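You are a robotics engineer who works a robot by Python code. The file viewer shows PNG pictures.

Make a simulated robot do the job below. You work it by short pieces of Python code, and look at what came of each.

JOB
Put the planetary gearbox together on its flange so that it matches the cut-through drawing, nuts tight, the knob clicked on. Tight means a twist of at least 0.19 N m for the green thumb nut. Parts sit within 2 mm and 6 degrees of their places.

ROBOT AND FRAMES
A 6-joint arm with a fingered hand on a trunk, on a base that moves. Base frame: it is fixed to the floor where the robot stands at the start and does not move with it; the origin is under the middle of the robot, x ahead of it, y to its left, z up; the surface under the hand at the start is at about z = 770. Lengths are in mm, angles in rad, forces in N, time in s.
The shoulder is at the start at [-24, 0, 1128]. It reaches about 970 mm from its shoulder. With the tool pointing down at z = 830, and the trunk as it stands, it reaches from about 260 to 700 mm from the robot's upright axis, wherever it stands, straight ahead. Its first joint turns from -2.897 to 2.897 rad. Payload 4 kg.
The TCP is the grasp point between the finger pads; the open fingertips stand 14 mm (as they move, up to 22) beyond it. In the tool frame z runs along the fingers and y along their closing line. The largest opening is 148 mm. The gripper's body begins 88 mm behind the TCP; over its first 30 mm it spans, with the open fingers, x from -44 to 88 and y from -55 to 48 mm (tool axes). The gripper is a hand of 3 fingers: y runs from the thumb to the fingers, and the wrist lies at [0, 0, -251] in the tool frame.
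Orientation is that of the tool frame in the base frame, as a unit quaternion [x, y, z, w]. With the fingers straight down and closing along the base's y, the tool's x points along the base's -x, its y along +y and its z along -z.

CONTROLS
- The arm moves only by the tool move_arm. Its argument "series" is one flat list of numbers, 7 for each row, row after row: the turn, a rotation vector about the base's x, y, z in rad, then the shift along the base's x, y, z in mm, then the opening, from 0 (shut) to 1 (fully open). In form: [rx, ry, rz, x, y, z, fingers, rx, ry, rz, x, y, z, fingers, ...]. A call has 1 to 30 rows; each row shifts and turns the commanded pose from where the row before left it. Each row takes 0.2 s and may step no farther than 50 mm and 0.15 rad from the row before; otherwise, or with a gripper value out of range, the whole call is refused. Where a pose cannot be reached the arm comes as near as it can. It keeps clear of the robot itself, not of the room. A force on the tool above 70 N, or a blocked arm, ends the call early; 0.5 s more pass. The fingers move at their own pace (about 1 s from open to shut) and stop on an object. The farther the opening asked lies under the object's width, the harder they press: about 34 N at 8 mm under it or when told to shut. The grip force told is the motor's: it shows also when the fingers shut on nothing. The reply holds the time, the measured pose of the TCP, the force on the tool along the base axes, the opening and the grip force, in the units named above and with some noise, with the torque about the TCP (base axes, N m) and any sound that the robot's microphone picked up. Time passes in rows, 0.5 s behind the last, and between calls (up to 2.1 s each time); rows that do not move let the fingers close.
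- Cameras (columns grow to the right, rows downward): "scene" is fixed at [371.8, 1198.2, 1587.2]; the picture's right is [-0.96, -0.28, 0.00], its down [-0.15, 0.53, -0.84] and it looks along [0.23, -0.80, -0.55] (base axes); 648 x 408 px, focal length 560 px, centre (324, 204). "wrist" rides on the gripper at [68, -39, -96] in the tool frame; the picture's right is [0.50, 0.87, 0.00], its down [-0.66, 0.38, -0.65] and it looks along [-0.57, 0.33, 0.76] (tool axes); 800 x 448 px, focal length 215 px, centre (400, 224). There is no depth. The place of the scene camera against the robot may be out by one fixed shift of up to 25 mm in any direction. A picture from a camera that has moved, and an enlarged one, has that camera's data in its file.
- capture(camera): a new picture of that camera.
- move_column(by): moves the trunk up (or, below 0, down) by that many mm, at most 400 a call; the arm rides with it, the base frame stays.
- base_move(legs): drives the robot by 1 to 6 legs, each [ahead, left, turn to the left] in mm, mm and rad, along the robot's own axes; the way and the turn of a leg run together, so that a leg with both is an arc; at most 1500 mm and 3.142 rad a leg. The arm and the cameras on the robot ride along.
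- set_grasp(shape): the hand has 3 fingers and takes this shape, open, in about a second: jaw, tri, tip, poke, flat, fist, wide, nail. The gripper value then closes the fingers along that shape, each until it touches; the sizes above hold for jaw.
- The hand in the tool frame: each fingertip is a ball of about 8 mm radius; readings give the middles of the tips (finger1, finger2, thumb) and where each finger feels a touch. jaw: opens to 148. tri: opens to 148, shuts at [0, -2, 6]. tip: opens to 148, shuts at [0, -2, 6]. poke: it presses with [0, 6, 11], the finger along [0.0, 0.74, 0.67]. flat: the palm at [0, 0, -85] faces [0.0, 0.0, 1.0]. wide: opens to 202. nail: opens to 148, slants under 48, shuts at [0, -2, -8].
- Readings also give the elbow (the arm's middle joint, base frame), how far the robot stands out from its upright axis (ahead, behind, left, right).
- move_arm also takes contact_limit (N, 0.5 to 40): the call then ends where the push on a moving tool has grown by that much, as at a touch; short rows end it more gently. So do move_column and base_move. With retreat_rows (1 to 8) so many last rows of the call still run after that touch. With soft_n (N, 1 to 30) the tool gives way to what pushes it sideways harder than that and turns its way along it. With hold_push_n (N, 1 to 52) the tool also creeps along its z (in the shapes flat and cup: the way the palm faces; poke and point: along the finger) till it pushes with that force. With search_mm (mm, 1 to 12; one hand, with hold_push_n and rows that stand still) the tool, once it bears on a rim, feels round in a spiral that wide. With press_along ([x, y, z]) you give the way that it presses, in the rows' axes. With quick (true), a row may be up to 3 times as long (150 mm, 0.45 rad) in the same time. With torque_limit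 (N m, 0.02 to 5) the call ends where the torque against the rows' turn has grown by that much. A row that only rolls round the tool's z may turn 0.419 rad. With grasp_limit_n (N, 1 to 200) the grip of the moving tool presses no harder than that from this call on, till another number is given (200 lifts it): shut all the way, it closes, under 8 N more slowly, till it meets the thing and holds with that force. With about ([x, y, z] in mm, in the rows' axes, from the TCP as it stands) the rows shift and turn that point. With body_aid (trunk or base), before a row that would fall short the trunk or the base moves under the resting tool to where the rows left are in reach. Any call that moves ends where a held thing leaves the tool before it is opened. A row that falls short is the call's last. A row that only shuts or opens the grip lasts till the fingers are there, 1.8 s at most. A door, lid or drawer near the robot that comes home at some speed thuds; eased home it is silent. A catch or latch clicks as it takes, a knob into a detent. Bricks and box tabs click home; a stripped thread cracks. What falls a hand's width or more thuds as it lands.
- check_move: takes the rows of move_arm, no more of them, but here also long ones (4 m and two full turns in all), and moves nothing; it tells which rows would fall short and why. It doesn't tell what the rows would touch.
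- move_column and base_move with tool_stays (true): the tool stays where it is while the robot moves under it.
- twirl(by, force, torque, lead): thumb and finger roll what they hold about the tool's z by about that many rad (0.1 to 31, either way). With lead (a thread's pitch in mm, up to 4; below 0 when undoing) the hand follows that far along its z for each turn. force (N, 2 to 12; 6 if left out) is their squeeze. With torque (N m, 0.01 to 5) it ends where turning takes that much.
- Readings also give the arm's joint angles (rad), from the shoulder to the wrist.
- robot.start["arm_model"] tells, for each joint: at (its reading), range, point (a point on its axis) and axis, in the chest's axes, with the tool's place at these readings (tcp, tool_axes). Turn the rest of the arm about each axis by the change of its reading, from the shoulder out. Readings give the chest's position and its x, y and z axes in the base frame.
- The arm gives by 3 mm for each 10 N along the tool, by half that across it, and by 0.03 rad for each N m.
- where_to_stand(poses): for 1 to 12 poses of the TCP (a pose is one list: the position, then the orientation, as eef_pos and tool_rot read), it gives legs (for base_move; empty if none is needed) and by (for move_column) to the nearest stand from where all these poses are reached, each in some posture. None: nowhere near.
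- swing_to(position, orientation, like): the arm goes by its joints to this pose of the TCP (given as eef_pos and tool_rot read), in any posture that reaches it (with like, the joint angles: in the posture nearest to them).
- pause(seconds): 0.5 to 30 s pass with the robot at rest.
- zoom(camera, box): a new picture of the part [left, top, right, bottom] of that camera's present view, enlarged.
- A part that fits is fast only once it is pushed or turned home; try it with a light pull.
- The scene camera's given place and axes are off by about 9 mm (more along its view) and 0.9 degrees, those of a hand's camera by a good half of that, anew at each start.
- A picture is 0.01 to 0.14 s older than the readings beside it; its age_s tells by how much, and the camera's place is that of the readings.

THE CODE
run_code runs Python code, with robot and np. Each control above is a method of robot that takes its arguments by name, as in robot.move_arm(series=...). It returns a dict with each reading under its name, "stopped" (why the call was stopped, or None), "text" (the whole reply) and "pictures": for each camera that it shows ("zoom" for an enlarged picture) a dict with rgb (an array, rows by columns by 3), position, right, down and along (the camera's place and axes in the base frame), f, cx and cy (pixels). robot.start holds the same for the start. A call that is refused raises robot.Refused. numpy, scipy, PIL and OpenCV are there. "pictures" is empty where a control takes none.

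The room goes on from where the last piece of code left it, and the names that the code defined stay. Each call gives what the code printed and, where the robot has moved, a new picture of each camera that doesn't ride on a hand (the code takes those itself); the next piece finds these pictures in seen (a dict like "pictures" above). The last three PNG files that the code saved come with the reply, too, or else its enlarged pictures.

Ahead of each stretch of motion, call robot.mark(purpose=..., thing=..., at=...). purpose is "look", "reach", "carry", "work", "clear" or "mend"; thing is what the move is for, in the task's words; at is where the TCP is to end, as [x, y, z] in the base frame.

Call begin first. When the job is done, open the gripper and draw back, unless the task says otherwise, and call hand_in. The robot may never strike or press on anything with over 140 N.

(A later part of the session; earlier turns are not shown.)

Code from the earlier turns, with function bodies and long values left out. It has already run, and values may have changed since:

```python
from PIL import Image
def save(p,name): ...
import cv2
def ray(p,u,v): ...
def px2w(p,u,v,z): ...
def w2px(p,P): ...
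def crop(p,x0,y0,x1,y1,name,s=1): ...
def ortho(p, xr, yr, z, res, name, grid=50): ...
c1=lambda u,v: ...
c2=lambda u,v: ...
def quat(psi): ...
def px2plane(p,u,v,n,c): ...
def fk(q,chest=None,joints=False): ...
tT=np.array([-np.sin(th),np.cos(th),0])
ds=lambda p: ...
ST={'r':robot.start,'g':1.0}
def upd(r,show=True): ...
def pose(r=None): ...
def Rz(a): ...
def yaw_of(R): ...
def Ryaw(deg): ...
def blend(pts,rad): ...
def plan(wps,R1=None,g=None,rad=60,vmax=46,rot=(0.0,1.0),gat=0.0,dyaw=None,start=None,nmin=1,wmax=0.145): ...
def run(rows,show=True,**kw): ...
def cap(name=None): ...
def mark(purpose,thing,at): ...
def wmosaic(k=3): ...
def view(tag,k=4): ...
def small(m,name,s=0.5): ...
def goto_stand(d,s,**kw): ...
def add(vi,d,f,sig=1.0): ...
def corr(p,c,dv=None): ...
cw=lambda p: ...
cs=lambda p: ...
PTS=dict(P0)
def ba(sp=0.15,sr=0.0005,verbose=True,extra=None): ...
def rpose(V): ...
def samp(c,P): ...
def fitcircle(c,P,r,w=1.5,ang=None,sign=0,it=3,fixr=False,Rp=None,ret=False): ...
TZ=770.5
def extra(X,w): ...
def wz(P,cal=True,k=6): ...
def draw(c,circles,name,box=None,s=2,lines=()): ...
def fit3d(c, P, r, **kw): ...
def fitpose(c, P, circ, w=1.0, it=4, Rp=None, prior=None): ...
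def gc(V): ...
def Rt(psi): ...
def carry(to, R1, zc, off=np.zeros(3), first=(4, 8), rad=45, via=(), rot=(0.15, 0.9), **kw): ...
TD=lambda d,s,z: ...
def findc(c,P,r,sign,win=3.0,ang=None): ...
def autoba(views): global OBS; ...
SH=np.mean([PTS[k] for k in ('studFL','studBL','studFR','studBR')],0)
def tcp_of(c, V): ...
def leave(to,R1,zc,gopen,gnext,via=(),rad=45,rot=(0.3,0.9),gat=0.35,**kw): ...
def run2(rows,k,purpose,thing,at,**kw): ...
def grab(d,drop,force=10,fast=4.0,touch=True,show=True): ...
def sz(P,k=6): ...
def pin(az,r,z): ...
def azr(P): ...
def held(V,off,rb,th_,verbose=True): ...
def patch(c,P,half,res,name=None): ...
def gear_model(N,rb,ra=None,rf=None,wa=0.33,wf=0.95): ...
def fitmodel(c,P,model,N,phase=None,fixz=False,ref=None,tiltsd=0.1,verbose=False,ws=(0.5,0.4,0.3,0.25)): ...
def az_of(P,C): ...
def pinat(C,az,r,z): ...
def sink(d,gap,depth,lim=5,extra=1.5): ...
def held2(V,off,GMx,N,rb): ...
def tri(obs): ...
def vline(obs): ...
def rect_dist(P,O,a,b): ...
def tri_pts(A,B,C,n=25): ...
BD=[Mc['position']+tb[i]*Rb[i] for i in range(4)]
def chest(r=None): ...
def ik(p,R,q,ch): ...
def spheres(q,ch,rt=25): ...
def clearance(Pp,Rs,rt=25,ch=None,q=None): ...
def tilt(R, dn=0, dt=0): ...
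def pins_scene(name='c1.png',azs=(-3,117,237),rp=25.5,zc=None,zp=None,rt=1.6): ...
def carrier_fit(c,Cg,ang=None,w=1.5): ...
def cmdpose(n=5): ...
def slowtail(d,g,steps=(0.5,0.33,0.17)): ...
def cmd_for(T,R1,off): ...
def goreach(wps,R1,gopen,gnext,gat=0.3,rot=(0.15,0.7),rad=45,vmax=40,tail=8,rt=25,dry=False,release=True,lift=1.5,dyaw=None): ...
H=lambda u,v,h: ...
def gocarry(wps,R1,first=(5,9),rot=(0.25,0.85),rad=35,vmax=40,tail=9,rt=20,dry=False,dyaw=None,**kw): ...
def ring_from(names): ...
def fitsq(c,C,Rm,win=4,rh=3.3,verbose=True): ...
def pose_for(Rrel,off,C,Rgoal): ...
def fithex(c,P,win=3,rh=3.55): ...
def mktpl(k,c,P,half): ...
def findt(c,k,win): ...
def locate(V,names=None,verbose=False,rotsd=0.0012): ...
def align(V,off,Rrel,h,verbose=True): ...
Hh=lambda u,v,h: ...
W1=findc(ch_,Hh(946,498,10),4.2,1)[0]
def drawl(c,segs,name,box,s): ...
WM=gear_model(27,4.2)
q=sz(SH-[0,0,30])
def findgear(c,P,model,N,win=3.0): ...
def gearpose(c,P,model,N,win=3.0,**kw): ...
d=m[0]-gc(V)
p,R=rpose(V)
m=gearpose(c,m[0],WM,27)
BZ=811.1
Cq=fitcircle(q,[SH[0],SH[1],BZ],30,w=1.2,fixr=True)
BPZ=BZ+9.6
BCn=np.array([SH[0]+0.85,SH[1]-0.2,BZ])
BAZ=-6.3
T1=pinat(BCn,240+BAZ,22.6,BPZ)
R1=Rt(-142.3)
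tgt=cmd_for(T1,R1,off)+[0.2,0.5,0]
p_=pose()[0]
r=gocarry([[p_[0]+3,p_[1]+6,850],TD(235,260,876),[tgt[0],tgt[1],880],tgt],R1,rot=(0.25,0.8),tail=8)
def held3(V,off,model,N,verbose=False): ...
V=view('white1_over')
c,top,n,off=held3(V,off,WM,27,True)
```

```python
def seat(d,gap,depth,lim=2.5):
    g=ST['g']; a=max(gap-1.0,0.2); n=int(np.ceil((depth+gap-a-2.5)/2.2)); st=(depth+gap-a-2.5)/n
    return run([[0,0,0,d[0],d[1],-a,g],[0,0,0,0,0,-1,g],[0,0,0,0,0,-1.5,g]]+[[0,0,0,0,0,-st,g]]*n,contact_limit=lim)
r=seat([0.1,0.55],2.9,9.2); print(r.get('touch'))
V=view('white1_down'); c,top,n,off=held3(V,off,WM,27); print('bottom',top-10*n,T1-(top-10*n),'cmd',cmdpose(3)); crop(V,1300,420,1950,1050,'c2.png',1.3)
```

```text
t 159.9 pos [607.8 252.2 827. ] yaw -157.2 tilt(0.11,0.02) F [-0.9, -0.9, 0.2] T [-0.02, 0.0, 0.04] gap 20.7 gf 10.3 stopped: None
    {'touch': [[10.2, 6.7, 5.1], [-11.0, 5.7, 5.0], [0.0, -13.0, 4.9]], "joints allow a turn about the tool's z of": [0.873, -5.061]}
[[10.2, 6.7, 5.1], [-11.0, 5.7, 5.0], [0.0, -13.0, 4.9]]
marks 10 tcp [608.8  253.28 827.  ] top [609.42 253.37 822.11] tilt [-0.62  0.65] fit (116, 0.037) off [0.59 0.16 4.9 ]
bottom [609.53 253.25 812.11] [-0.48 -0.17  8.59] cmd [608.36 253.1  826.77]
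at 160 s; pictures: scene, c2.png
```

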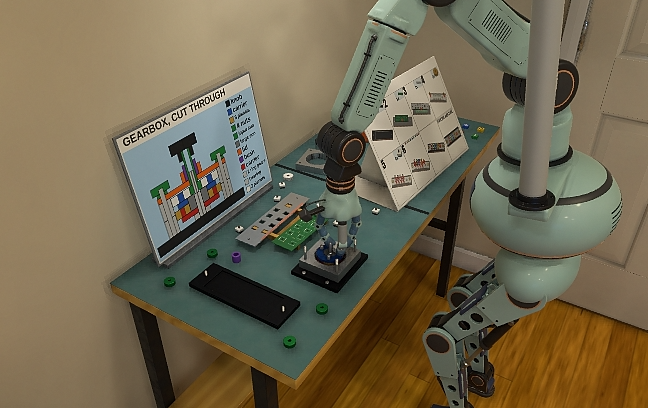

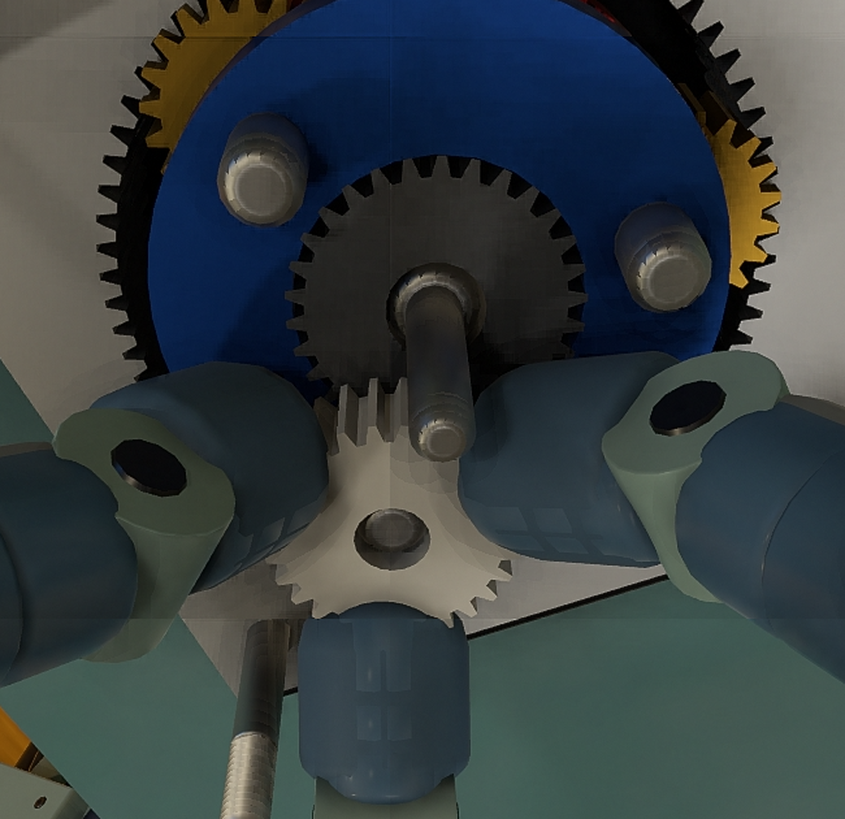

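```python
W2=TD(395,157.6,TZ+10); tgt=np.array([W2[0]-0.5,W2[1]-0.8,806])
for psi in (-120,-125,-130,-135):
    print(psi); clearance([tgt-[0,0,22],tgt,tgt+[0,0,30]],[Rt(psi)]*3,rt=26)
al=goreach([[880],TD(320,190,875),TD(385,155,845),tgt],Rt(-127),30,35,gat=0.25,rot=(0.2,0.7),rt=26,vmax=38,dry=True)
```

```text
-120
{'card': (99.9, 'fore', 0), 'gusset': (127.9, 'fore', 0), 'wall': (32.6, 'finger', 0), 'board': (-1.5, 'finger', 2)} ikerr 0.0 q min [-0.24  0.85  0.    1.35 -0.05  0.71  0.79] max [-0.24  0.95  0.    1.38 -0.04  0.78  0.79]
-125
{'card': (99.9, 'fore', 0), 'gusset': (127.9, 'fore', 0), 'wall': (30.4, 'finger', 0), 'board': (3.3, 'finger', 2)} ikerr 0.0 q min [-0.24  0.85  0.    1.35 -0.05  0.71  0.88] max [-0.24  0.95  0.    1.38 -0.04  0.78  0.88]
-130
{'card': (99.9, 'fore', 0), 'gusset': (127.9, 'fore', 0), 'wall': (28.6, 'finger', 2), 'board': (7.7, 'finger', 2)} ikerr 0.0 q min [-0.24  0.85  0.    1.35 -0.05  0.71  0.96] max [-0.24  0.95  0.    1.38 -0.04  0.78  0.96]
-135
{'card': (99.9, 'fore', 0), 'gusset': (127.9, 'fore', 0), 'wall': (27.1, 'finger', 0), 'board': (3.4, 'camera', 0)} ikerr 0.0 q min [-0.24  0.85  0.    1.35 -0.05  0.71  1.05] max [-0.24  0.95  0.    1.38 -0.04  0.78  1.05]
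{'card': (77.7, 'block', 10), 'gusset': (116.1, 'finger', 10), 'wall': (29.6, 'finger', 15), 'board': (2.2, 'finger', 13)} ikerr 0.0 q min [-0.95  0.56  0.    1.37 -0.24  0.47  0.91] max [-0.24  0.91  0.    1.93 -0.05  0.75  2.06]
19 [(85.8, 403.3, 828), (85.9, 403.2, 839), (91.0, 398.6, 863), (114.2, 377.5, 879), (141.1, 352.9, 879), (168.1, 328.4, 878), (195.0, 303.9, 878), (221.9, 279.4, 877), (248.8, 254.8, 877), (275.8, 230.3, 876), (303.0, 206.2, 874), (331.8, 184.9, 868), (361.3, 167.9, 855), (383.5, 158.2, 837), (392.6, 156.4, 820), (394.7, 156.7, 814)]
at 160 s; pictures: scene
```

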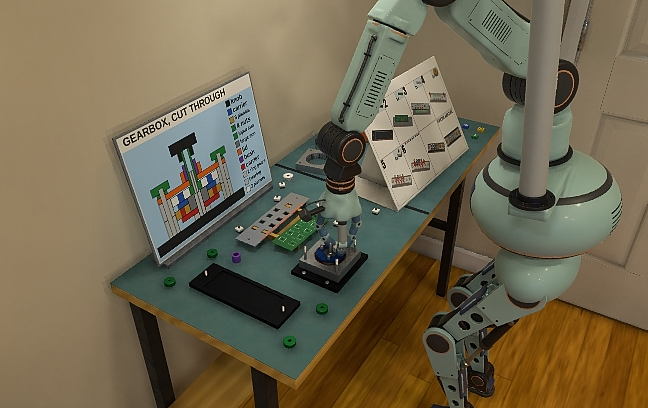

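```python
import inspect
for k in ['white2','white3','insun','knob','lid','lida','lidb','lidc','lidd','r2a','r2b','r2c','r2d','bush','nutA','nutB','nutC','nutD','switchR','switchW','plate','gusset','foot','panelL','panelR']:
    print(k,np.round(PTS[k],1),ds(PTS[k]))
```

```text
white2 [843.3 -65.7 781. ] (395.9, 157.0)
white3 [ 740.7 -275.6  781.5] (351.8, -72.4)
insun [ 626.5 -454.7  820.5] (288.3, -275.1)
knob [ 821.8 -307.   792. ] (438.2, -81.6)
lid [ 719.  -378.5  789.1] (357.6, -177.4)
lida [ 769.  -406.7  776.5] (413.3, -191.6)
lidb [ 746.5 -331.2  776.1] (371.9, -124.5)
lidc [ 668.  -349.9  776.5] (301.0, -163.2)
lidd [ 690.3 -426.1  776.5] (342.4, -230.9)
r2a [ 821.3 -207.1  791.3] (411.6, 14.8)
r2b [ 741.8 -199.8  791.4] (333.0, 1.1)
r2c [ 748.7 -120.4  791.2] (318.9, 79.5)
r2d [ 828.6 -127.6  791.3] (397.9, 93.4)
bush [836.5 307.7 788.6] (291.7, 515.7)
nutA [602.9 410.5 783.5] (39.4, 553.8)
nutB [636.7 512.4 783.6] (45.4, 661.0)
nutC [896.  309.1 783.4] (348.9, 532.5)
nutD [941.8 423.7 783.3] (363.0, 655.2)
switchR [ 651.9 -277.   788.5] (266.4, -97.0)
switchW [839.2 -16.7 788.5] (379.2, 203.2)
plate [695.2 -52.1 772.5] (249.4, 131.4)
gusset [ 656.5 -126.1  772.5] (231.4, 49.9)
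foot [880.  -22.1 778.5] (420.0, 208.6)
panelL [832.1 245.  787.5] (303.9, 453.9)
panelR [778.8  45.9 787.6] (304.5, 247.9)
at 160 s; pictures: none, as the robot has not moved
```

```python
V=view('ctx'); small(V,'a.png',0.5)
s0=robot.capture(camera='scene')['pictures']['scene']
Image.fromarray(s0['rgb']).resize((1296,816),Image.LANCZOS).save('b.png')
print(pose(), ST['g']*148)
W2=TD(395,157.6,TZ+10)
tgt=[W2[0]-0.5,W2[1]-0.8,806]
al=goreach([[880],TD(320,180,875),TD(385,143,845),tgt],Rt(-131),30,35,gat=0.25,rot=(0.2,0.7),rt=26,vmax=38,dry=True)
```

```text
(array([607.8, 252.2, 827. ]), array([[ 0.92,  0.39,  0.  ],
       [ 0.39, -0.92,  0.  ],
       [ 0.  ,  0.  , -1.  ]])) 0.0
{'card': (71.4, 'block', 9), 'gusset': (107.0, 'finger', 10), 'wall': (28.3, 'finger', 16), 'board': (9.5, 'finger', 15)} ikerr 0.0 q min [-0.95  0.56  0.    1.37 -0.24  0.47  0.98] max [-0.24  0.91  0.    1.94 -0.04  0.75  2.06]
19 [(85.8, 403.3, 828), (85.9, 403.2, 840), (91.1, 398.2, 864), (114.5, 376.0, 879), (141.2, 350.5, 879), (168.0, 324.9, 878), (194.8, 299.4, 878), (221.6, 273.8, 877), (248.4, 248.3, 877), (275.2, 222.7, 876), (302.3, 197.6, 875), (331.0, 175.1, 868), (360.7, 157.2, 856), (383.8, 150.4, 836), (392.8, 154.1, 820), (394.7, 156.7, 814)]
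at 160 s; pictures: scene, a.png, b.png
```

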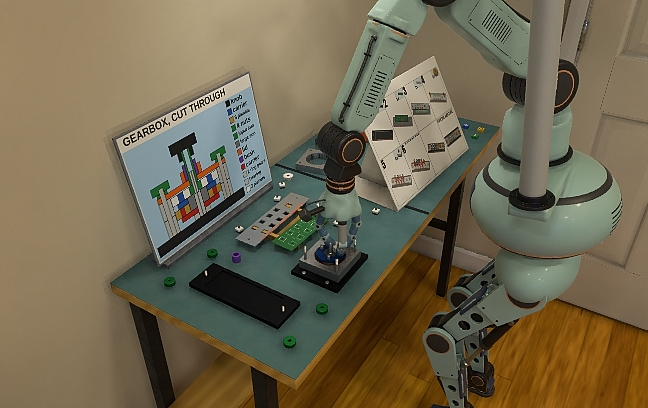

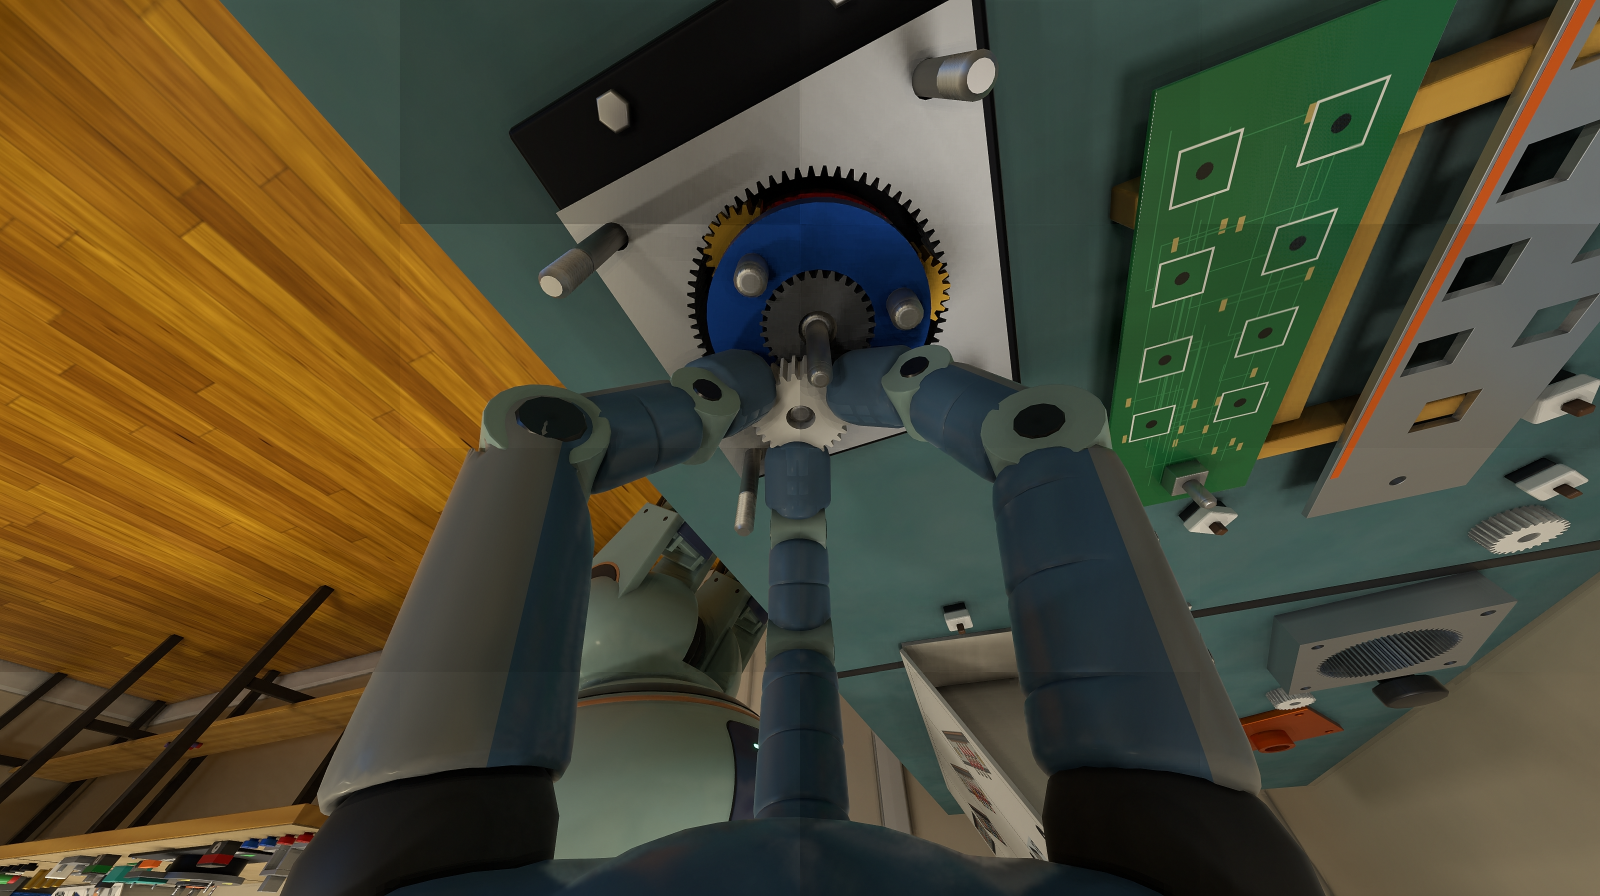

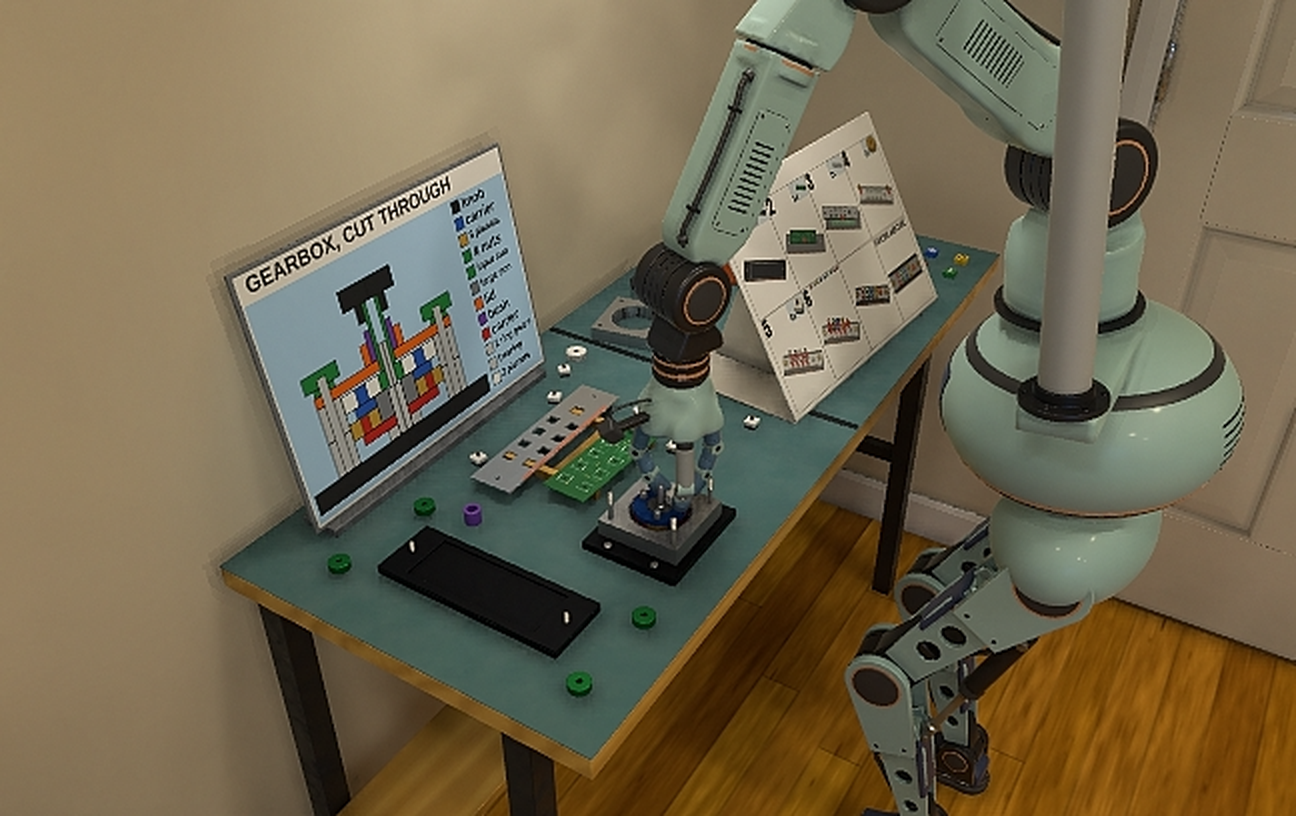

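```python
mark('reach','white planet 2',tgt)
r=goreach([[880],TD(320,180,875),TD(385,143,845),tgt],Rt(-131),30,35,gat=0.25,rot=(0.2,0.7),rt=26,vmax=38)
V=view('w2'); small(V,'a.png',0.5)
m=gearpose(cw(V),W2,WM,27); print(m); d=m[0]-gc(V); print('d',d)
```

```text
{'card': (71.4, 'block', 9), 'gusset': (107.0, 'finger', 10), 'wall': (28.3, 'finger', 16), 'board': (9.5, 'finger', 15)} ikerr 0.0 q min [-0.95  0.56  0.    1.37 -0.24  0.47  0.98] max [-0.24  0.91  0.    1.94 -0.04  0.75  2.06]
t 164.7 pos [841.8 -65.  804.6] yaw -146.3 tilt(-0.04,-0.25) F [0.6, 0.1, 0.2] T [0.01, -0.01, 0.01] gap 34.2 gf 0.0 stopped: None
    {"joints allow a turn about the tool's z of": [1.92, -4.014]}
(array([843.2 , -66.83, 780.3 ]), array([0.06, 0.26]), np.float64(2.3437062134558952), 188, 0.032)
d [ -0.95  -1.84 -25.43]
at 165 s; pictures: scene, a.png
```

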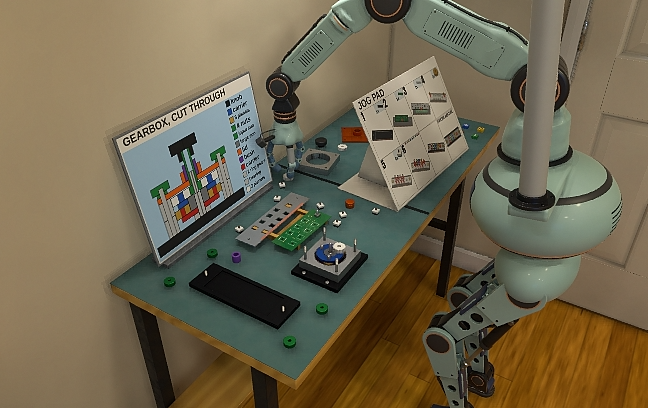

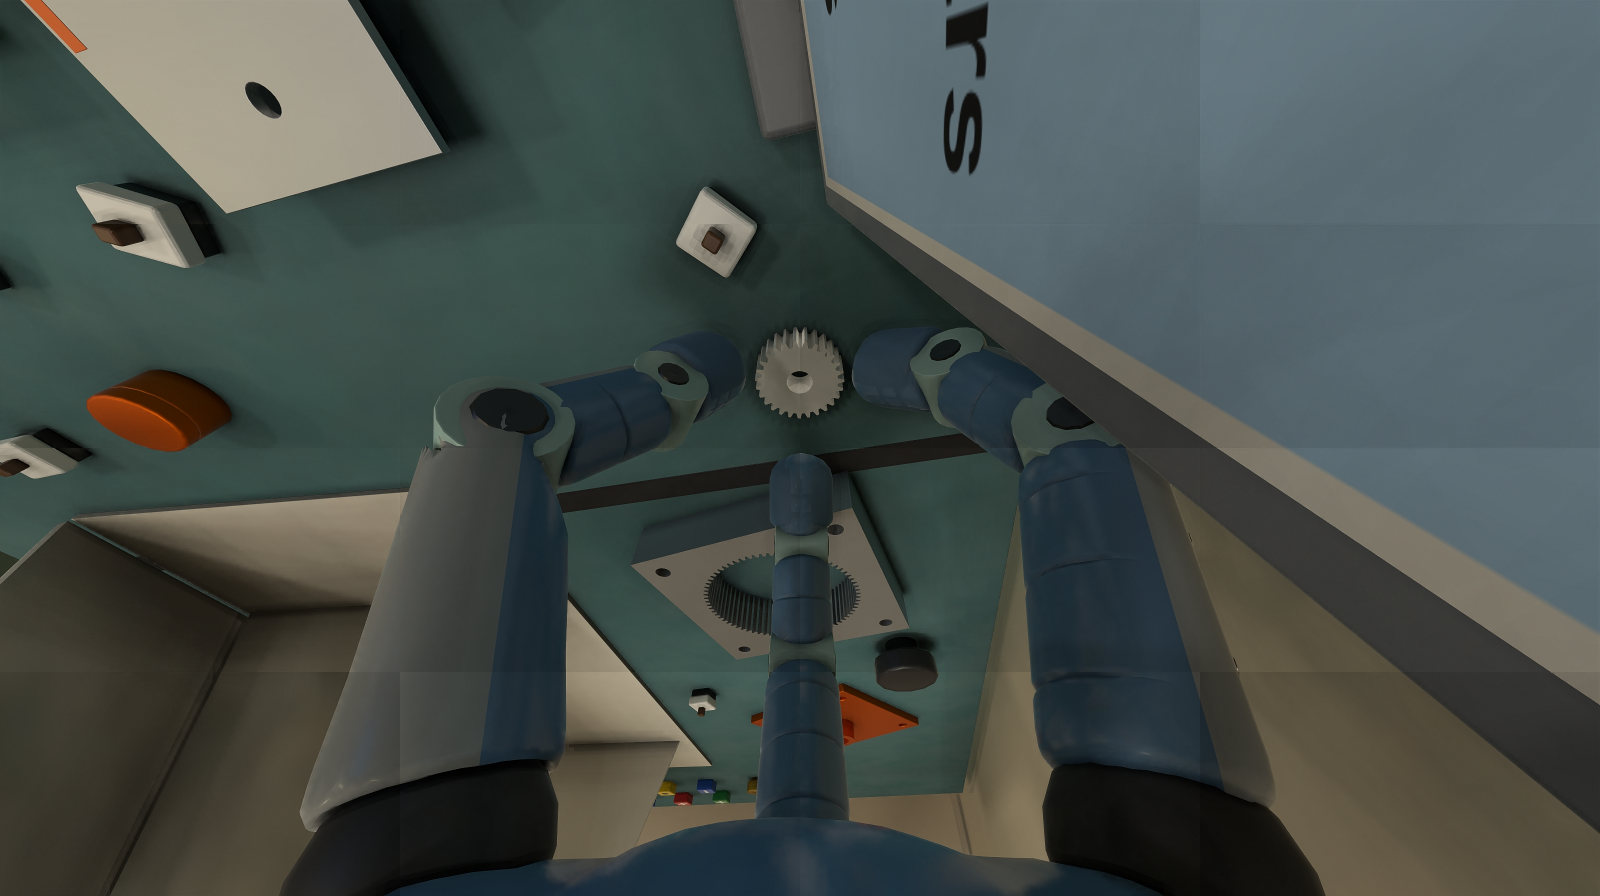

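```python
p,R=pose()
clearance([p,p+[d[0],d[1],-10],p+[d[0],d[1],-21]],[R]*3,rt=26)
print([ds(b)+(round(b[2]),) for b in BD])
c=cw(V)
# board corner in view
for uv in [(826,180),(828,203)]:
    print(ds(px2w(c,uv[0]*2,uv[1]*2,778)),ds(px2w(c,uv[0]*2,uv[1]*2,785)))
print('cam',ds(c['position']),c['position'][2])
```

```text
{'card': (99.5, 'fore', 2), 'gusset': (127.4, 'fore', 2), 'wall': (28.7, 'finger', 0), 'board': (9.1, 'finger', 0)} ikerr 0.0 q min [-0.25  0.91  0.    1.36 -0.05  0.71  0.99] max [-0.24  0.95  0.    1.37 -0.05  0.74  0.99]
[(476.2, 623.5, 1078), (473.9, 200.5, 1078), (420.5, 201.0, 780), (422.9, 624.0, 780)]
(413.6, 209.2) (413.4, 210.3)
(413.3, 204.2) (413.1, 205.6)
cam (410.9, 229.0) 899.3426552944287
at 165 s; pictures: none, as the robot has not moved
```

```python
z=sz(c['position']+[0,0,-20],6)
im=z['rgb'].copy(); print(im.shape)
im=cv2.resize(im,None,fx=2,fy=2,interpolation=cv2.INTER_CUBIC)
im=(255*(im/255.)**0.7).astype(np.uint8)
for P in [c['position'],p+R@[77,-44,-108]]:
    u=w2px(z,P)*2; cv2.circle(im,(int(u[0]),int(u[1])),3,(255,0,255),-1)
Image.fromarray(im).save('a.png')
for s_ in (200,204,209):
  for uv in [(826,180),(1200,397),(1599,630)]:
    dd=ray(c,uv[0]*2,uv[1]*2); t=(s_-c['position']@tT)/(dd@tT); P=c['position']+t*dd; print(s_,uv,ds(P),round(P[2],1))
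```

```text
(408, 648, 3)
200 (826, 180) (414.8, 200.0) 721.7
200 (1200, 397) (442.2, 200.0) 866.6
200 (1599, 630) (446.4, 200.0) 888.9
204 (826, 180) (414.3, 204.0) 746.2
204 (1200, 397) (437.9, 204.0) 871.1
204 (1599, 630) (441.5, 204.0) 890.3
209 (826, 180) (413.6, 209.0) 776.9
209 (1200, 397) (432.5, 209.0) 876.8
209 (1599, 630) (435.3, 209.0) 892.1
at 165 s; pictures: a.png
```

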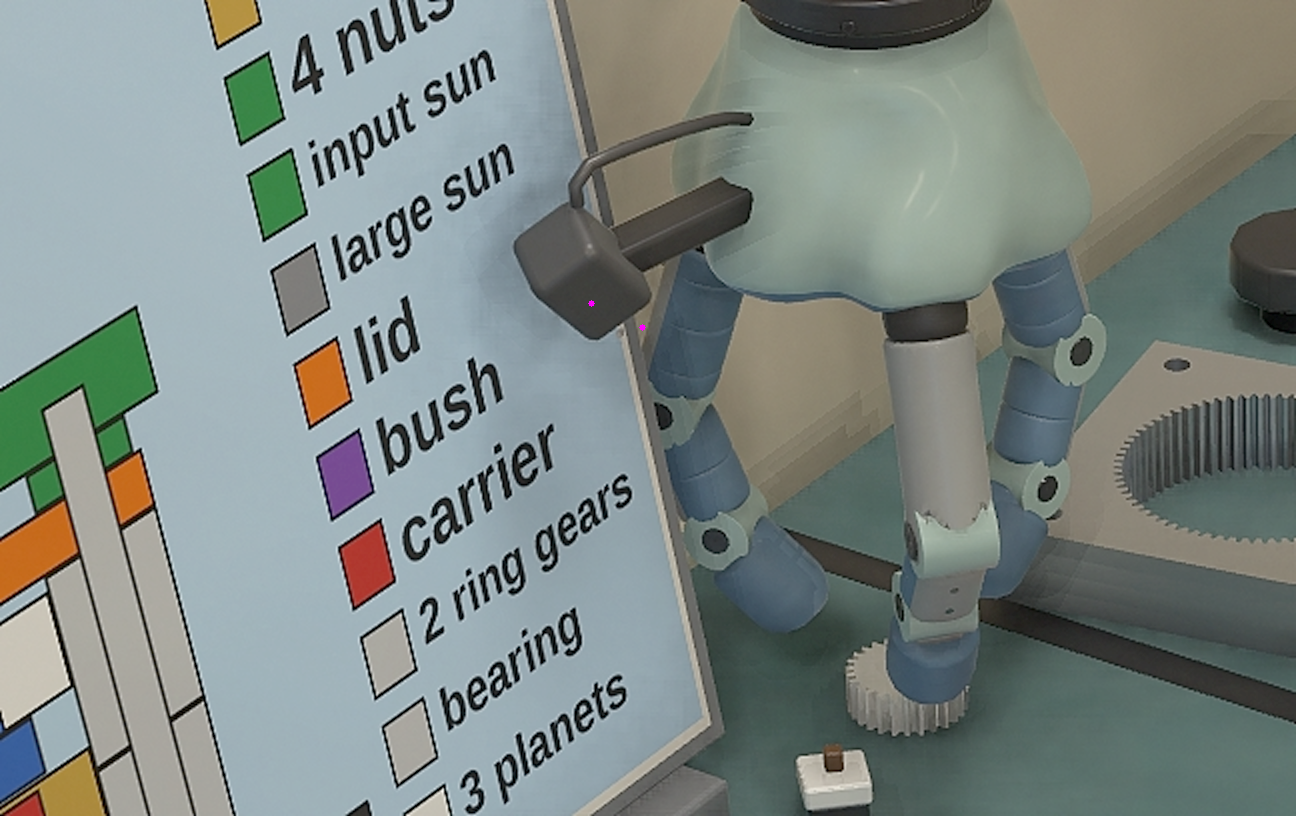

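```python
mark('reach','white planet 2',[m[0][0],m[0][1],785])
r=grab(d,-d[2]-4.7,10)
V=view('w2g'); small(V,'a.png',0.5)
c=cw(V); p,R=rpose(V); m=gearpose(c,m[0],WM,27); off=R.T@(m[0]-p); print(m,off)
```

```text
t 166.8 pos [841.8 -68.7 785.5] yaw -146.3 tilt(-0.04,-0.25) F [-0.1, -0.1, 0.8] T [0.01, 0.0, -0.03] gap 34.3 gf 0.1 stopped: stopped in row 8: the force on the tool changed by as much as was asked; the commanded pose now lies on the row's line, as far along as the tool got
    {"joints allow a turn about the tool's z of": [1.92, -4.014], 'stopped in row 8': "the force on the tool changed by as much as was asked; the commanded pose now lies on the row's line, as far along as the tool got"}
t 167.5 pos [840.7 -67.6 785.6] yaw -146.3 tilt(-0.04,-0.25) F [1.0, 0.5, 1.6] T [0.0, -0.04, 0.01] gap 16.6 gf 5.6 stopped: None
    {'mean force': [0.11, 0.23, 0.53], 'touch': [[13.1, 7.2, 10.9], [-11.4, 6.5, 7.4], [0.7, -12.6, 8.7]], "joints allow a turn about the tool's z of": [1.92, -4.014]}
[[13.1, 7.2, 10.9], [-11.4, 6.5, 7.4], [0.7, -12.6, 8.7]] [[17.0, 10.1, 7.1], [-16.7, 10.1, 7.1], [0.4, -18.3, 6.8]]
(array([842.02, -69.1 , 778.39]), array([0.06, 0.33]), np.float64(7.941313340835493), 131, 0.033) [0.35 1.05 6.69]
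at 168 s; pictures: scene, a.png
```

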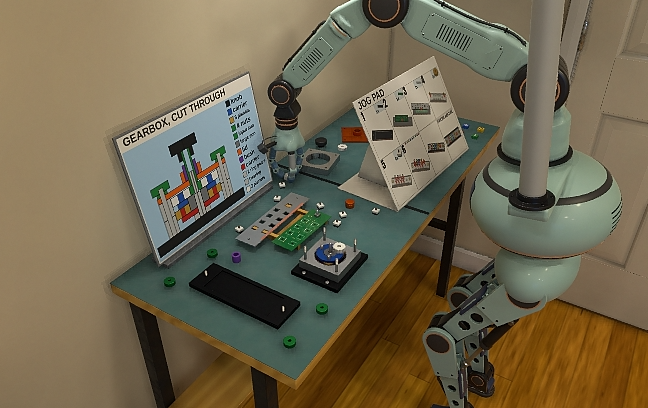

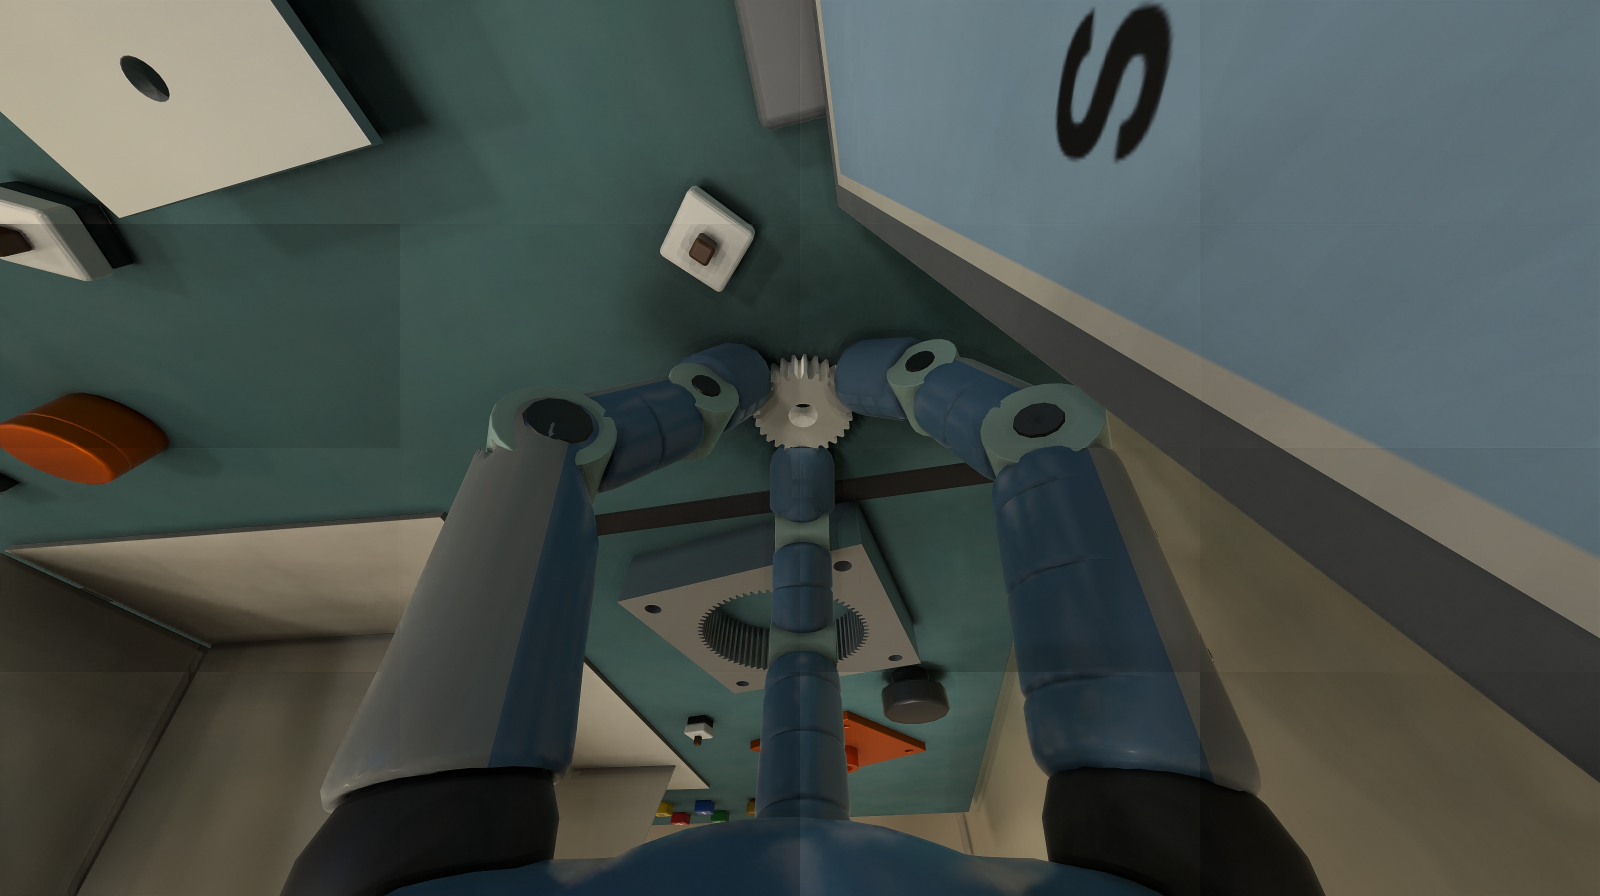

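```python
T1=pinat(BCn,120+BAZ,22.6,BPZ); R1=Rt(-166)
tgt=cmd_for(T1,R1,off)+[0.2,0.5,0]; tgt[2]=BPZ+2.5+10+off[2]+0.5
print(T1,tgt)
wps=[[815],TD(345,160,868),[tgt[0],tgt[1],876],tgt]
al=gocarry(wps,R1,rot=(0.35,0.85),dry=True)
```

```text
[623.37 289.52 820.7 ] [623.62 289.56 840.39]
{'card': (77.3, 'block', 5), 'gusset': (111.4, 'finger', 4), 'wall': (28.7, 'finger', 0), 'board': (8.2, 'finger', 2)} ikerr 0.0 q min [-0.99  0.6   0.    1.37 -0.2   0.57  0.99] max [-0.24  0.92  0.    1.85 -0.05  0.74  2.47]
20 [(394.3, 154.7, 800), (391.9, 155.0, 811), (377.5, 156.5, 833), (350.7, 162.8, 858), (322.6, 185.0, 869), (297.2, 213.1, 870), (271.9, 241.3, 870), (246.6, 269.5, 871), (221.2, 297.7, 872), (195.9, 325.9, 873), (170.6, 354.0, 873), (145.2, 382.2, 874), (119.9, 410.4, 875), (98.7, 433.9, 871), (91.2, 442.3, 856), (91.0, 442.5, 849)]
at 168 s; pictures: scene
```

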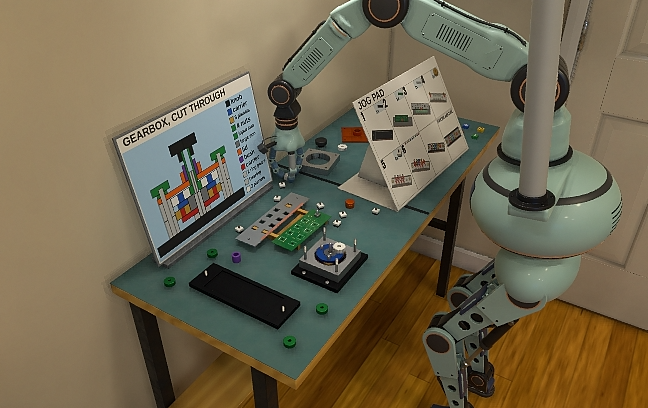

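```python
mark('carry','white planet 2',tgt-[0,0,12])
r=gocarry(wps,R1,rot=(0.35,0.85))
V=view('w2h'); small(V,'a.png',0.5)
c,top,n,off=held3(V,off,WM,27,verbose=True)
bot=top-10*n; print('bot',bot,'to pin',T1-bot)
for az in (0,120,240):
    P=pinat(BCn,az+BAZ,22.6,BPZ); print(az,P,findc(c,P,2.0,0,win=2))
```

```text
{'card': (77.3, 'block', 5), 'gusset': (111.4, 'finger', 4), 'wall': (28.7, 'finger', 0), 'board': (8.2, 'finger', 2)} ikerr 0.0 q min [-0.99  0.6   0.    1.37 -0.2   0.57  0.99] max [-0.24  0.92  0.    1.85 -0.05  0.74  2.47]
t 171.8 pos [623.4 288.8 839.6] yaw 179.0 tilt(0.46,-0.00) F [0.5, 0.5, -0.2] T [0.01, -0.02, 0.01] gap 21.1 gf 9.7 stopped: None
    {'touch': [[10.8, 6.8, 5.4], [-10.9, 6.6, 5.5], [0.4, -12.1, 6.3]], "joints allow a turn about the tool's z of": [0.524, -5.411]}
w2h 9 of 10 dv [-0.97 -0.06 -0.73 -0.16 -1.54  0.24] rms 0.49 ['pcb2', 'pcb3', 'pcb4', 'pcb5', 'pcb7', 'studBL', 'studFR', 'hexFL', 'hexBL']
marks 9 tcp [623.77 289.25 839.75] top [624.28 288.74 834.78] tilt [-0.45 -0.29] fit (154, 0.048) off [0.48 0.49 4.97]
bot [624.35 288.79 824.78] to pin [-0.99  0.73 -4.08]
0 [647.76 258.9  820.7 ] (array([646.24, 260.06, 820.7 ]), 1.85, 0.72, 0.02)
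120 [623.37 289.52 820.7 ] (array([624.82, 291.49, 820.7 ]), 2.15, 0.39, 0.009)
240 [609.05 253.09 820.7 ] (array([610.49, 254.93, 820.7 ]), 2.16, 0.66, 0.026)
at 172 s; pictures: scene, a.png
```

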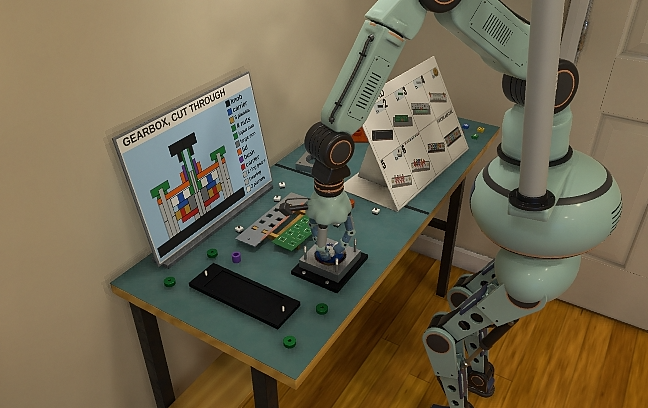

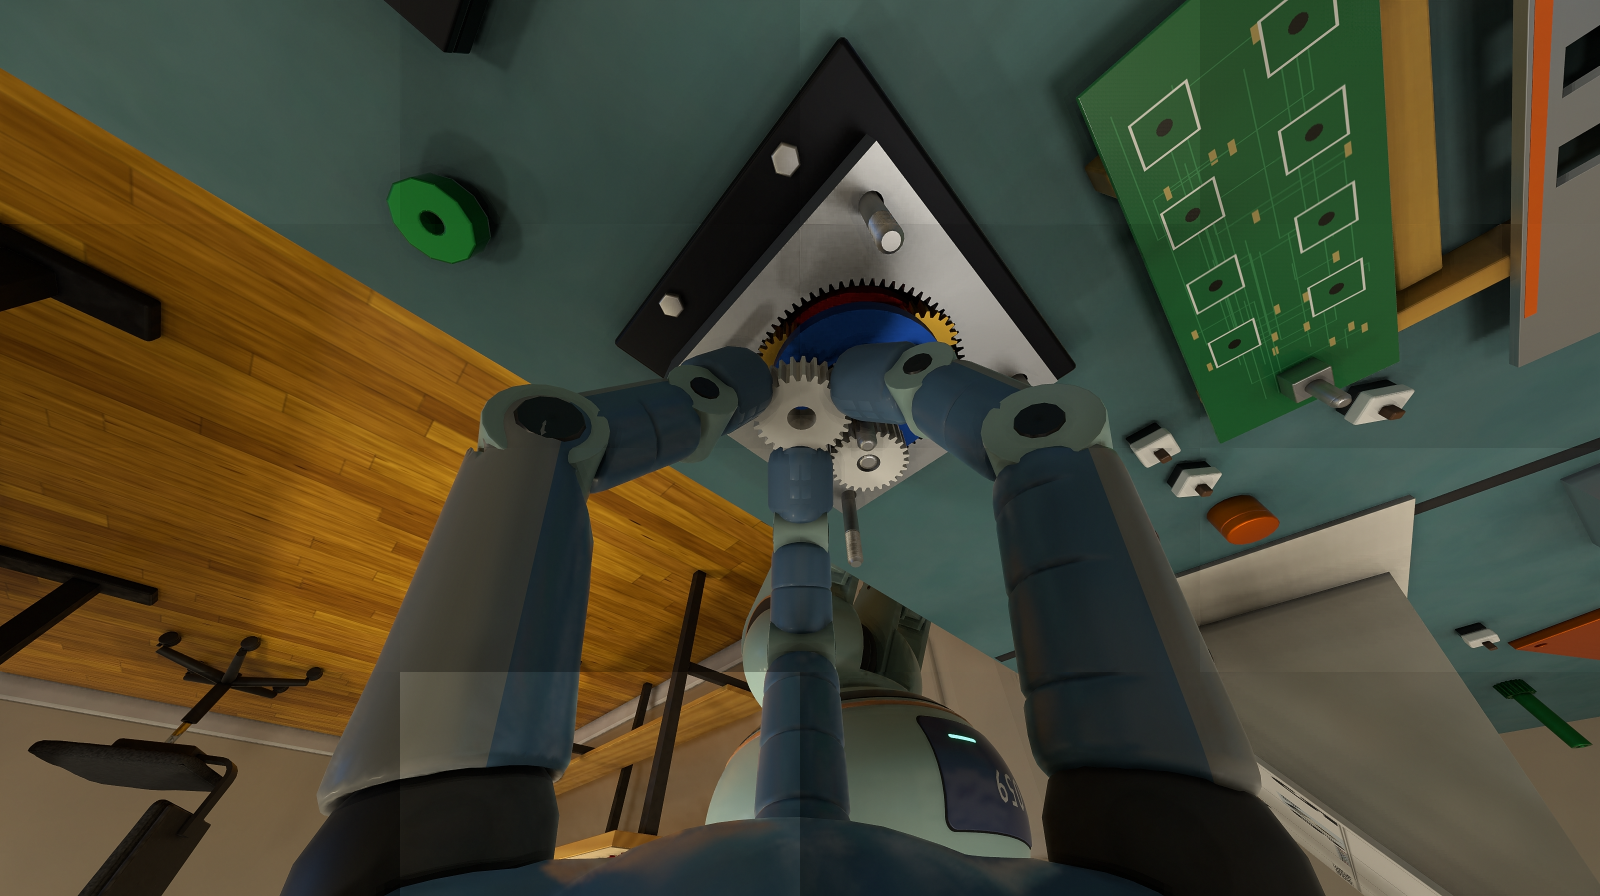

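```python
Pw1=pinat(BCn,240+BAZ,22.6,821.3)
print(Pw1, findc(c,Pw1,3.2,0,win=2))
try: print(gearpose(c,Pw1,WM,27,win=2))
except Exception as e: print(e)
Cg=np.array([BCn[0],BCn[1],BZ])
print(Cg,fitcircle(c,Cg,30,w=1.5,ang=np.arange(-15,100,2.),fixr=True))
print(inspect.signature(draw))
uv=w2px(c,Cg); print(uv)
draw(c,[(Cg,30),(Pw1,3.2),(Pw1,14.4),(T1,3),(top,3.2),(bot,3.2)],box=None,name='a.png') if False else None
crop(V,1400,520,2000,1060,'a.png',2)
```

```text
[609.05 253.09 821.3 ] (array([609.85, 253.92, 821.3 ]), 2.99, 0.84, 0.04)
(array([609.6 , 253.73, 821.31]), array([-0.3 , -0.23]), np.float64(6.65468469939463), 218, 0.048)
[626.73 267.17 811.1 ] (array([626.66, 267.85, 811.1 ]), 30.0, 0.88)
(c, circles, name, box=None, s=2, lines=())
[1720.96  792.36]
at 172 s; pictures: a.png
```

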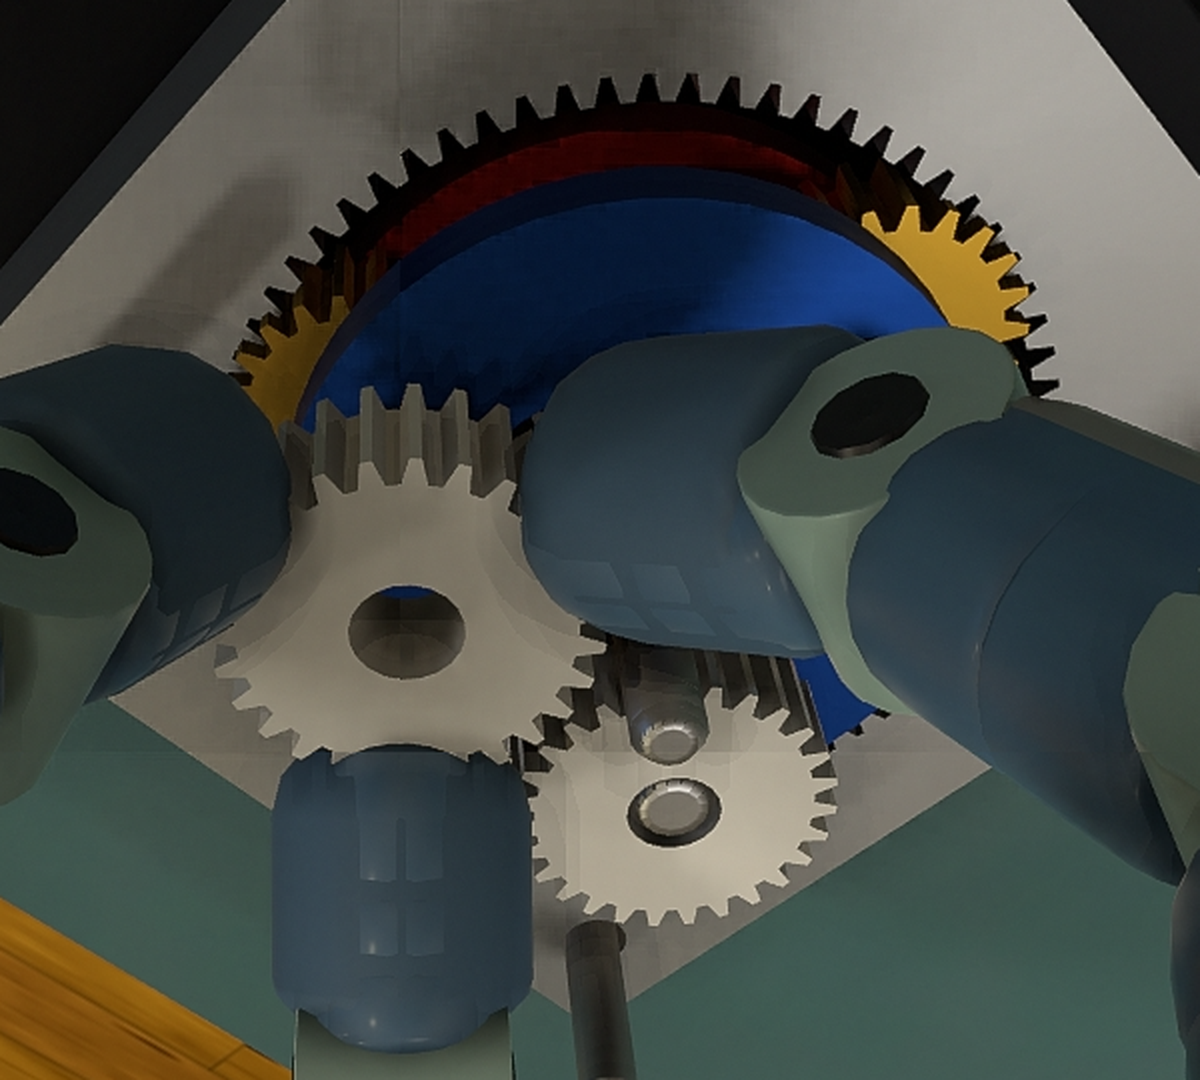

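```python
d=T1+[0.1,0.6,0]-bot; print(d)
mark('carry','white planet 2',pose()[0]+[d[0],d[1],-13])
r=seat(d,4.08,9.2)
V=view('w2s'); crop(V,1300,480,2000,1100,'a.png',1.5)
c,top,n,off=held3(V,off,WM,27,verbose=True)
```

```text
[-0.89  1.33 -4.08]
t 173.5 pos [623.  291.7 835.1] yaw 179.0 tilt(0.46,-0.00) F [0.3, -0.3, 1.2] T [0.03, -0.02, 0.0] gap 21.2 gf 10.6 stopped: stopped in row 6: the force on the tool changed by as much as was asked; the commanded pose now lies on the row's line, as far along as the tool got
    {'touch': [[10.1, 6.9, 6.1], [-10.7, 7.9, 5.1], [-0.8, -11.9, 6.2]], "joints allow a turn about the tool's z of": [0.524, -5.411], 'stopped in row 6': "the force on the tool changed by as much as was asked; the commanded pose now lies on the row's line, as far along as the tool got"}
w2s 9 of 10 dv [ 0.08  0.58 -0.16 -1.71  1.2   0.46] rms 0.54 ['pcb2', 'pcb3', 'pcb4', 'pcb5', 'pcb7', 'studBL', 'studFR', 'hexFL', 'hexBL']
marks 9 tcp [623.14 291.85 834.97] top [623.85 291.49 830.39] tilt [0.32 0.3 ] fit (155, 0.047) off [0.69 0.34 4.58]
at 173 s; pictures: scene, a.png
```

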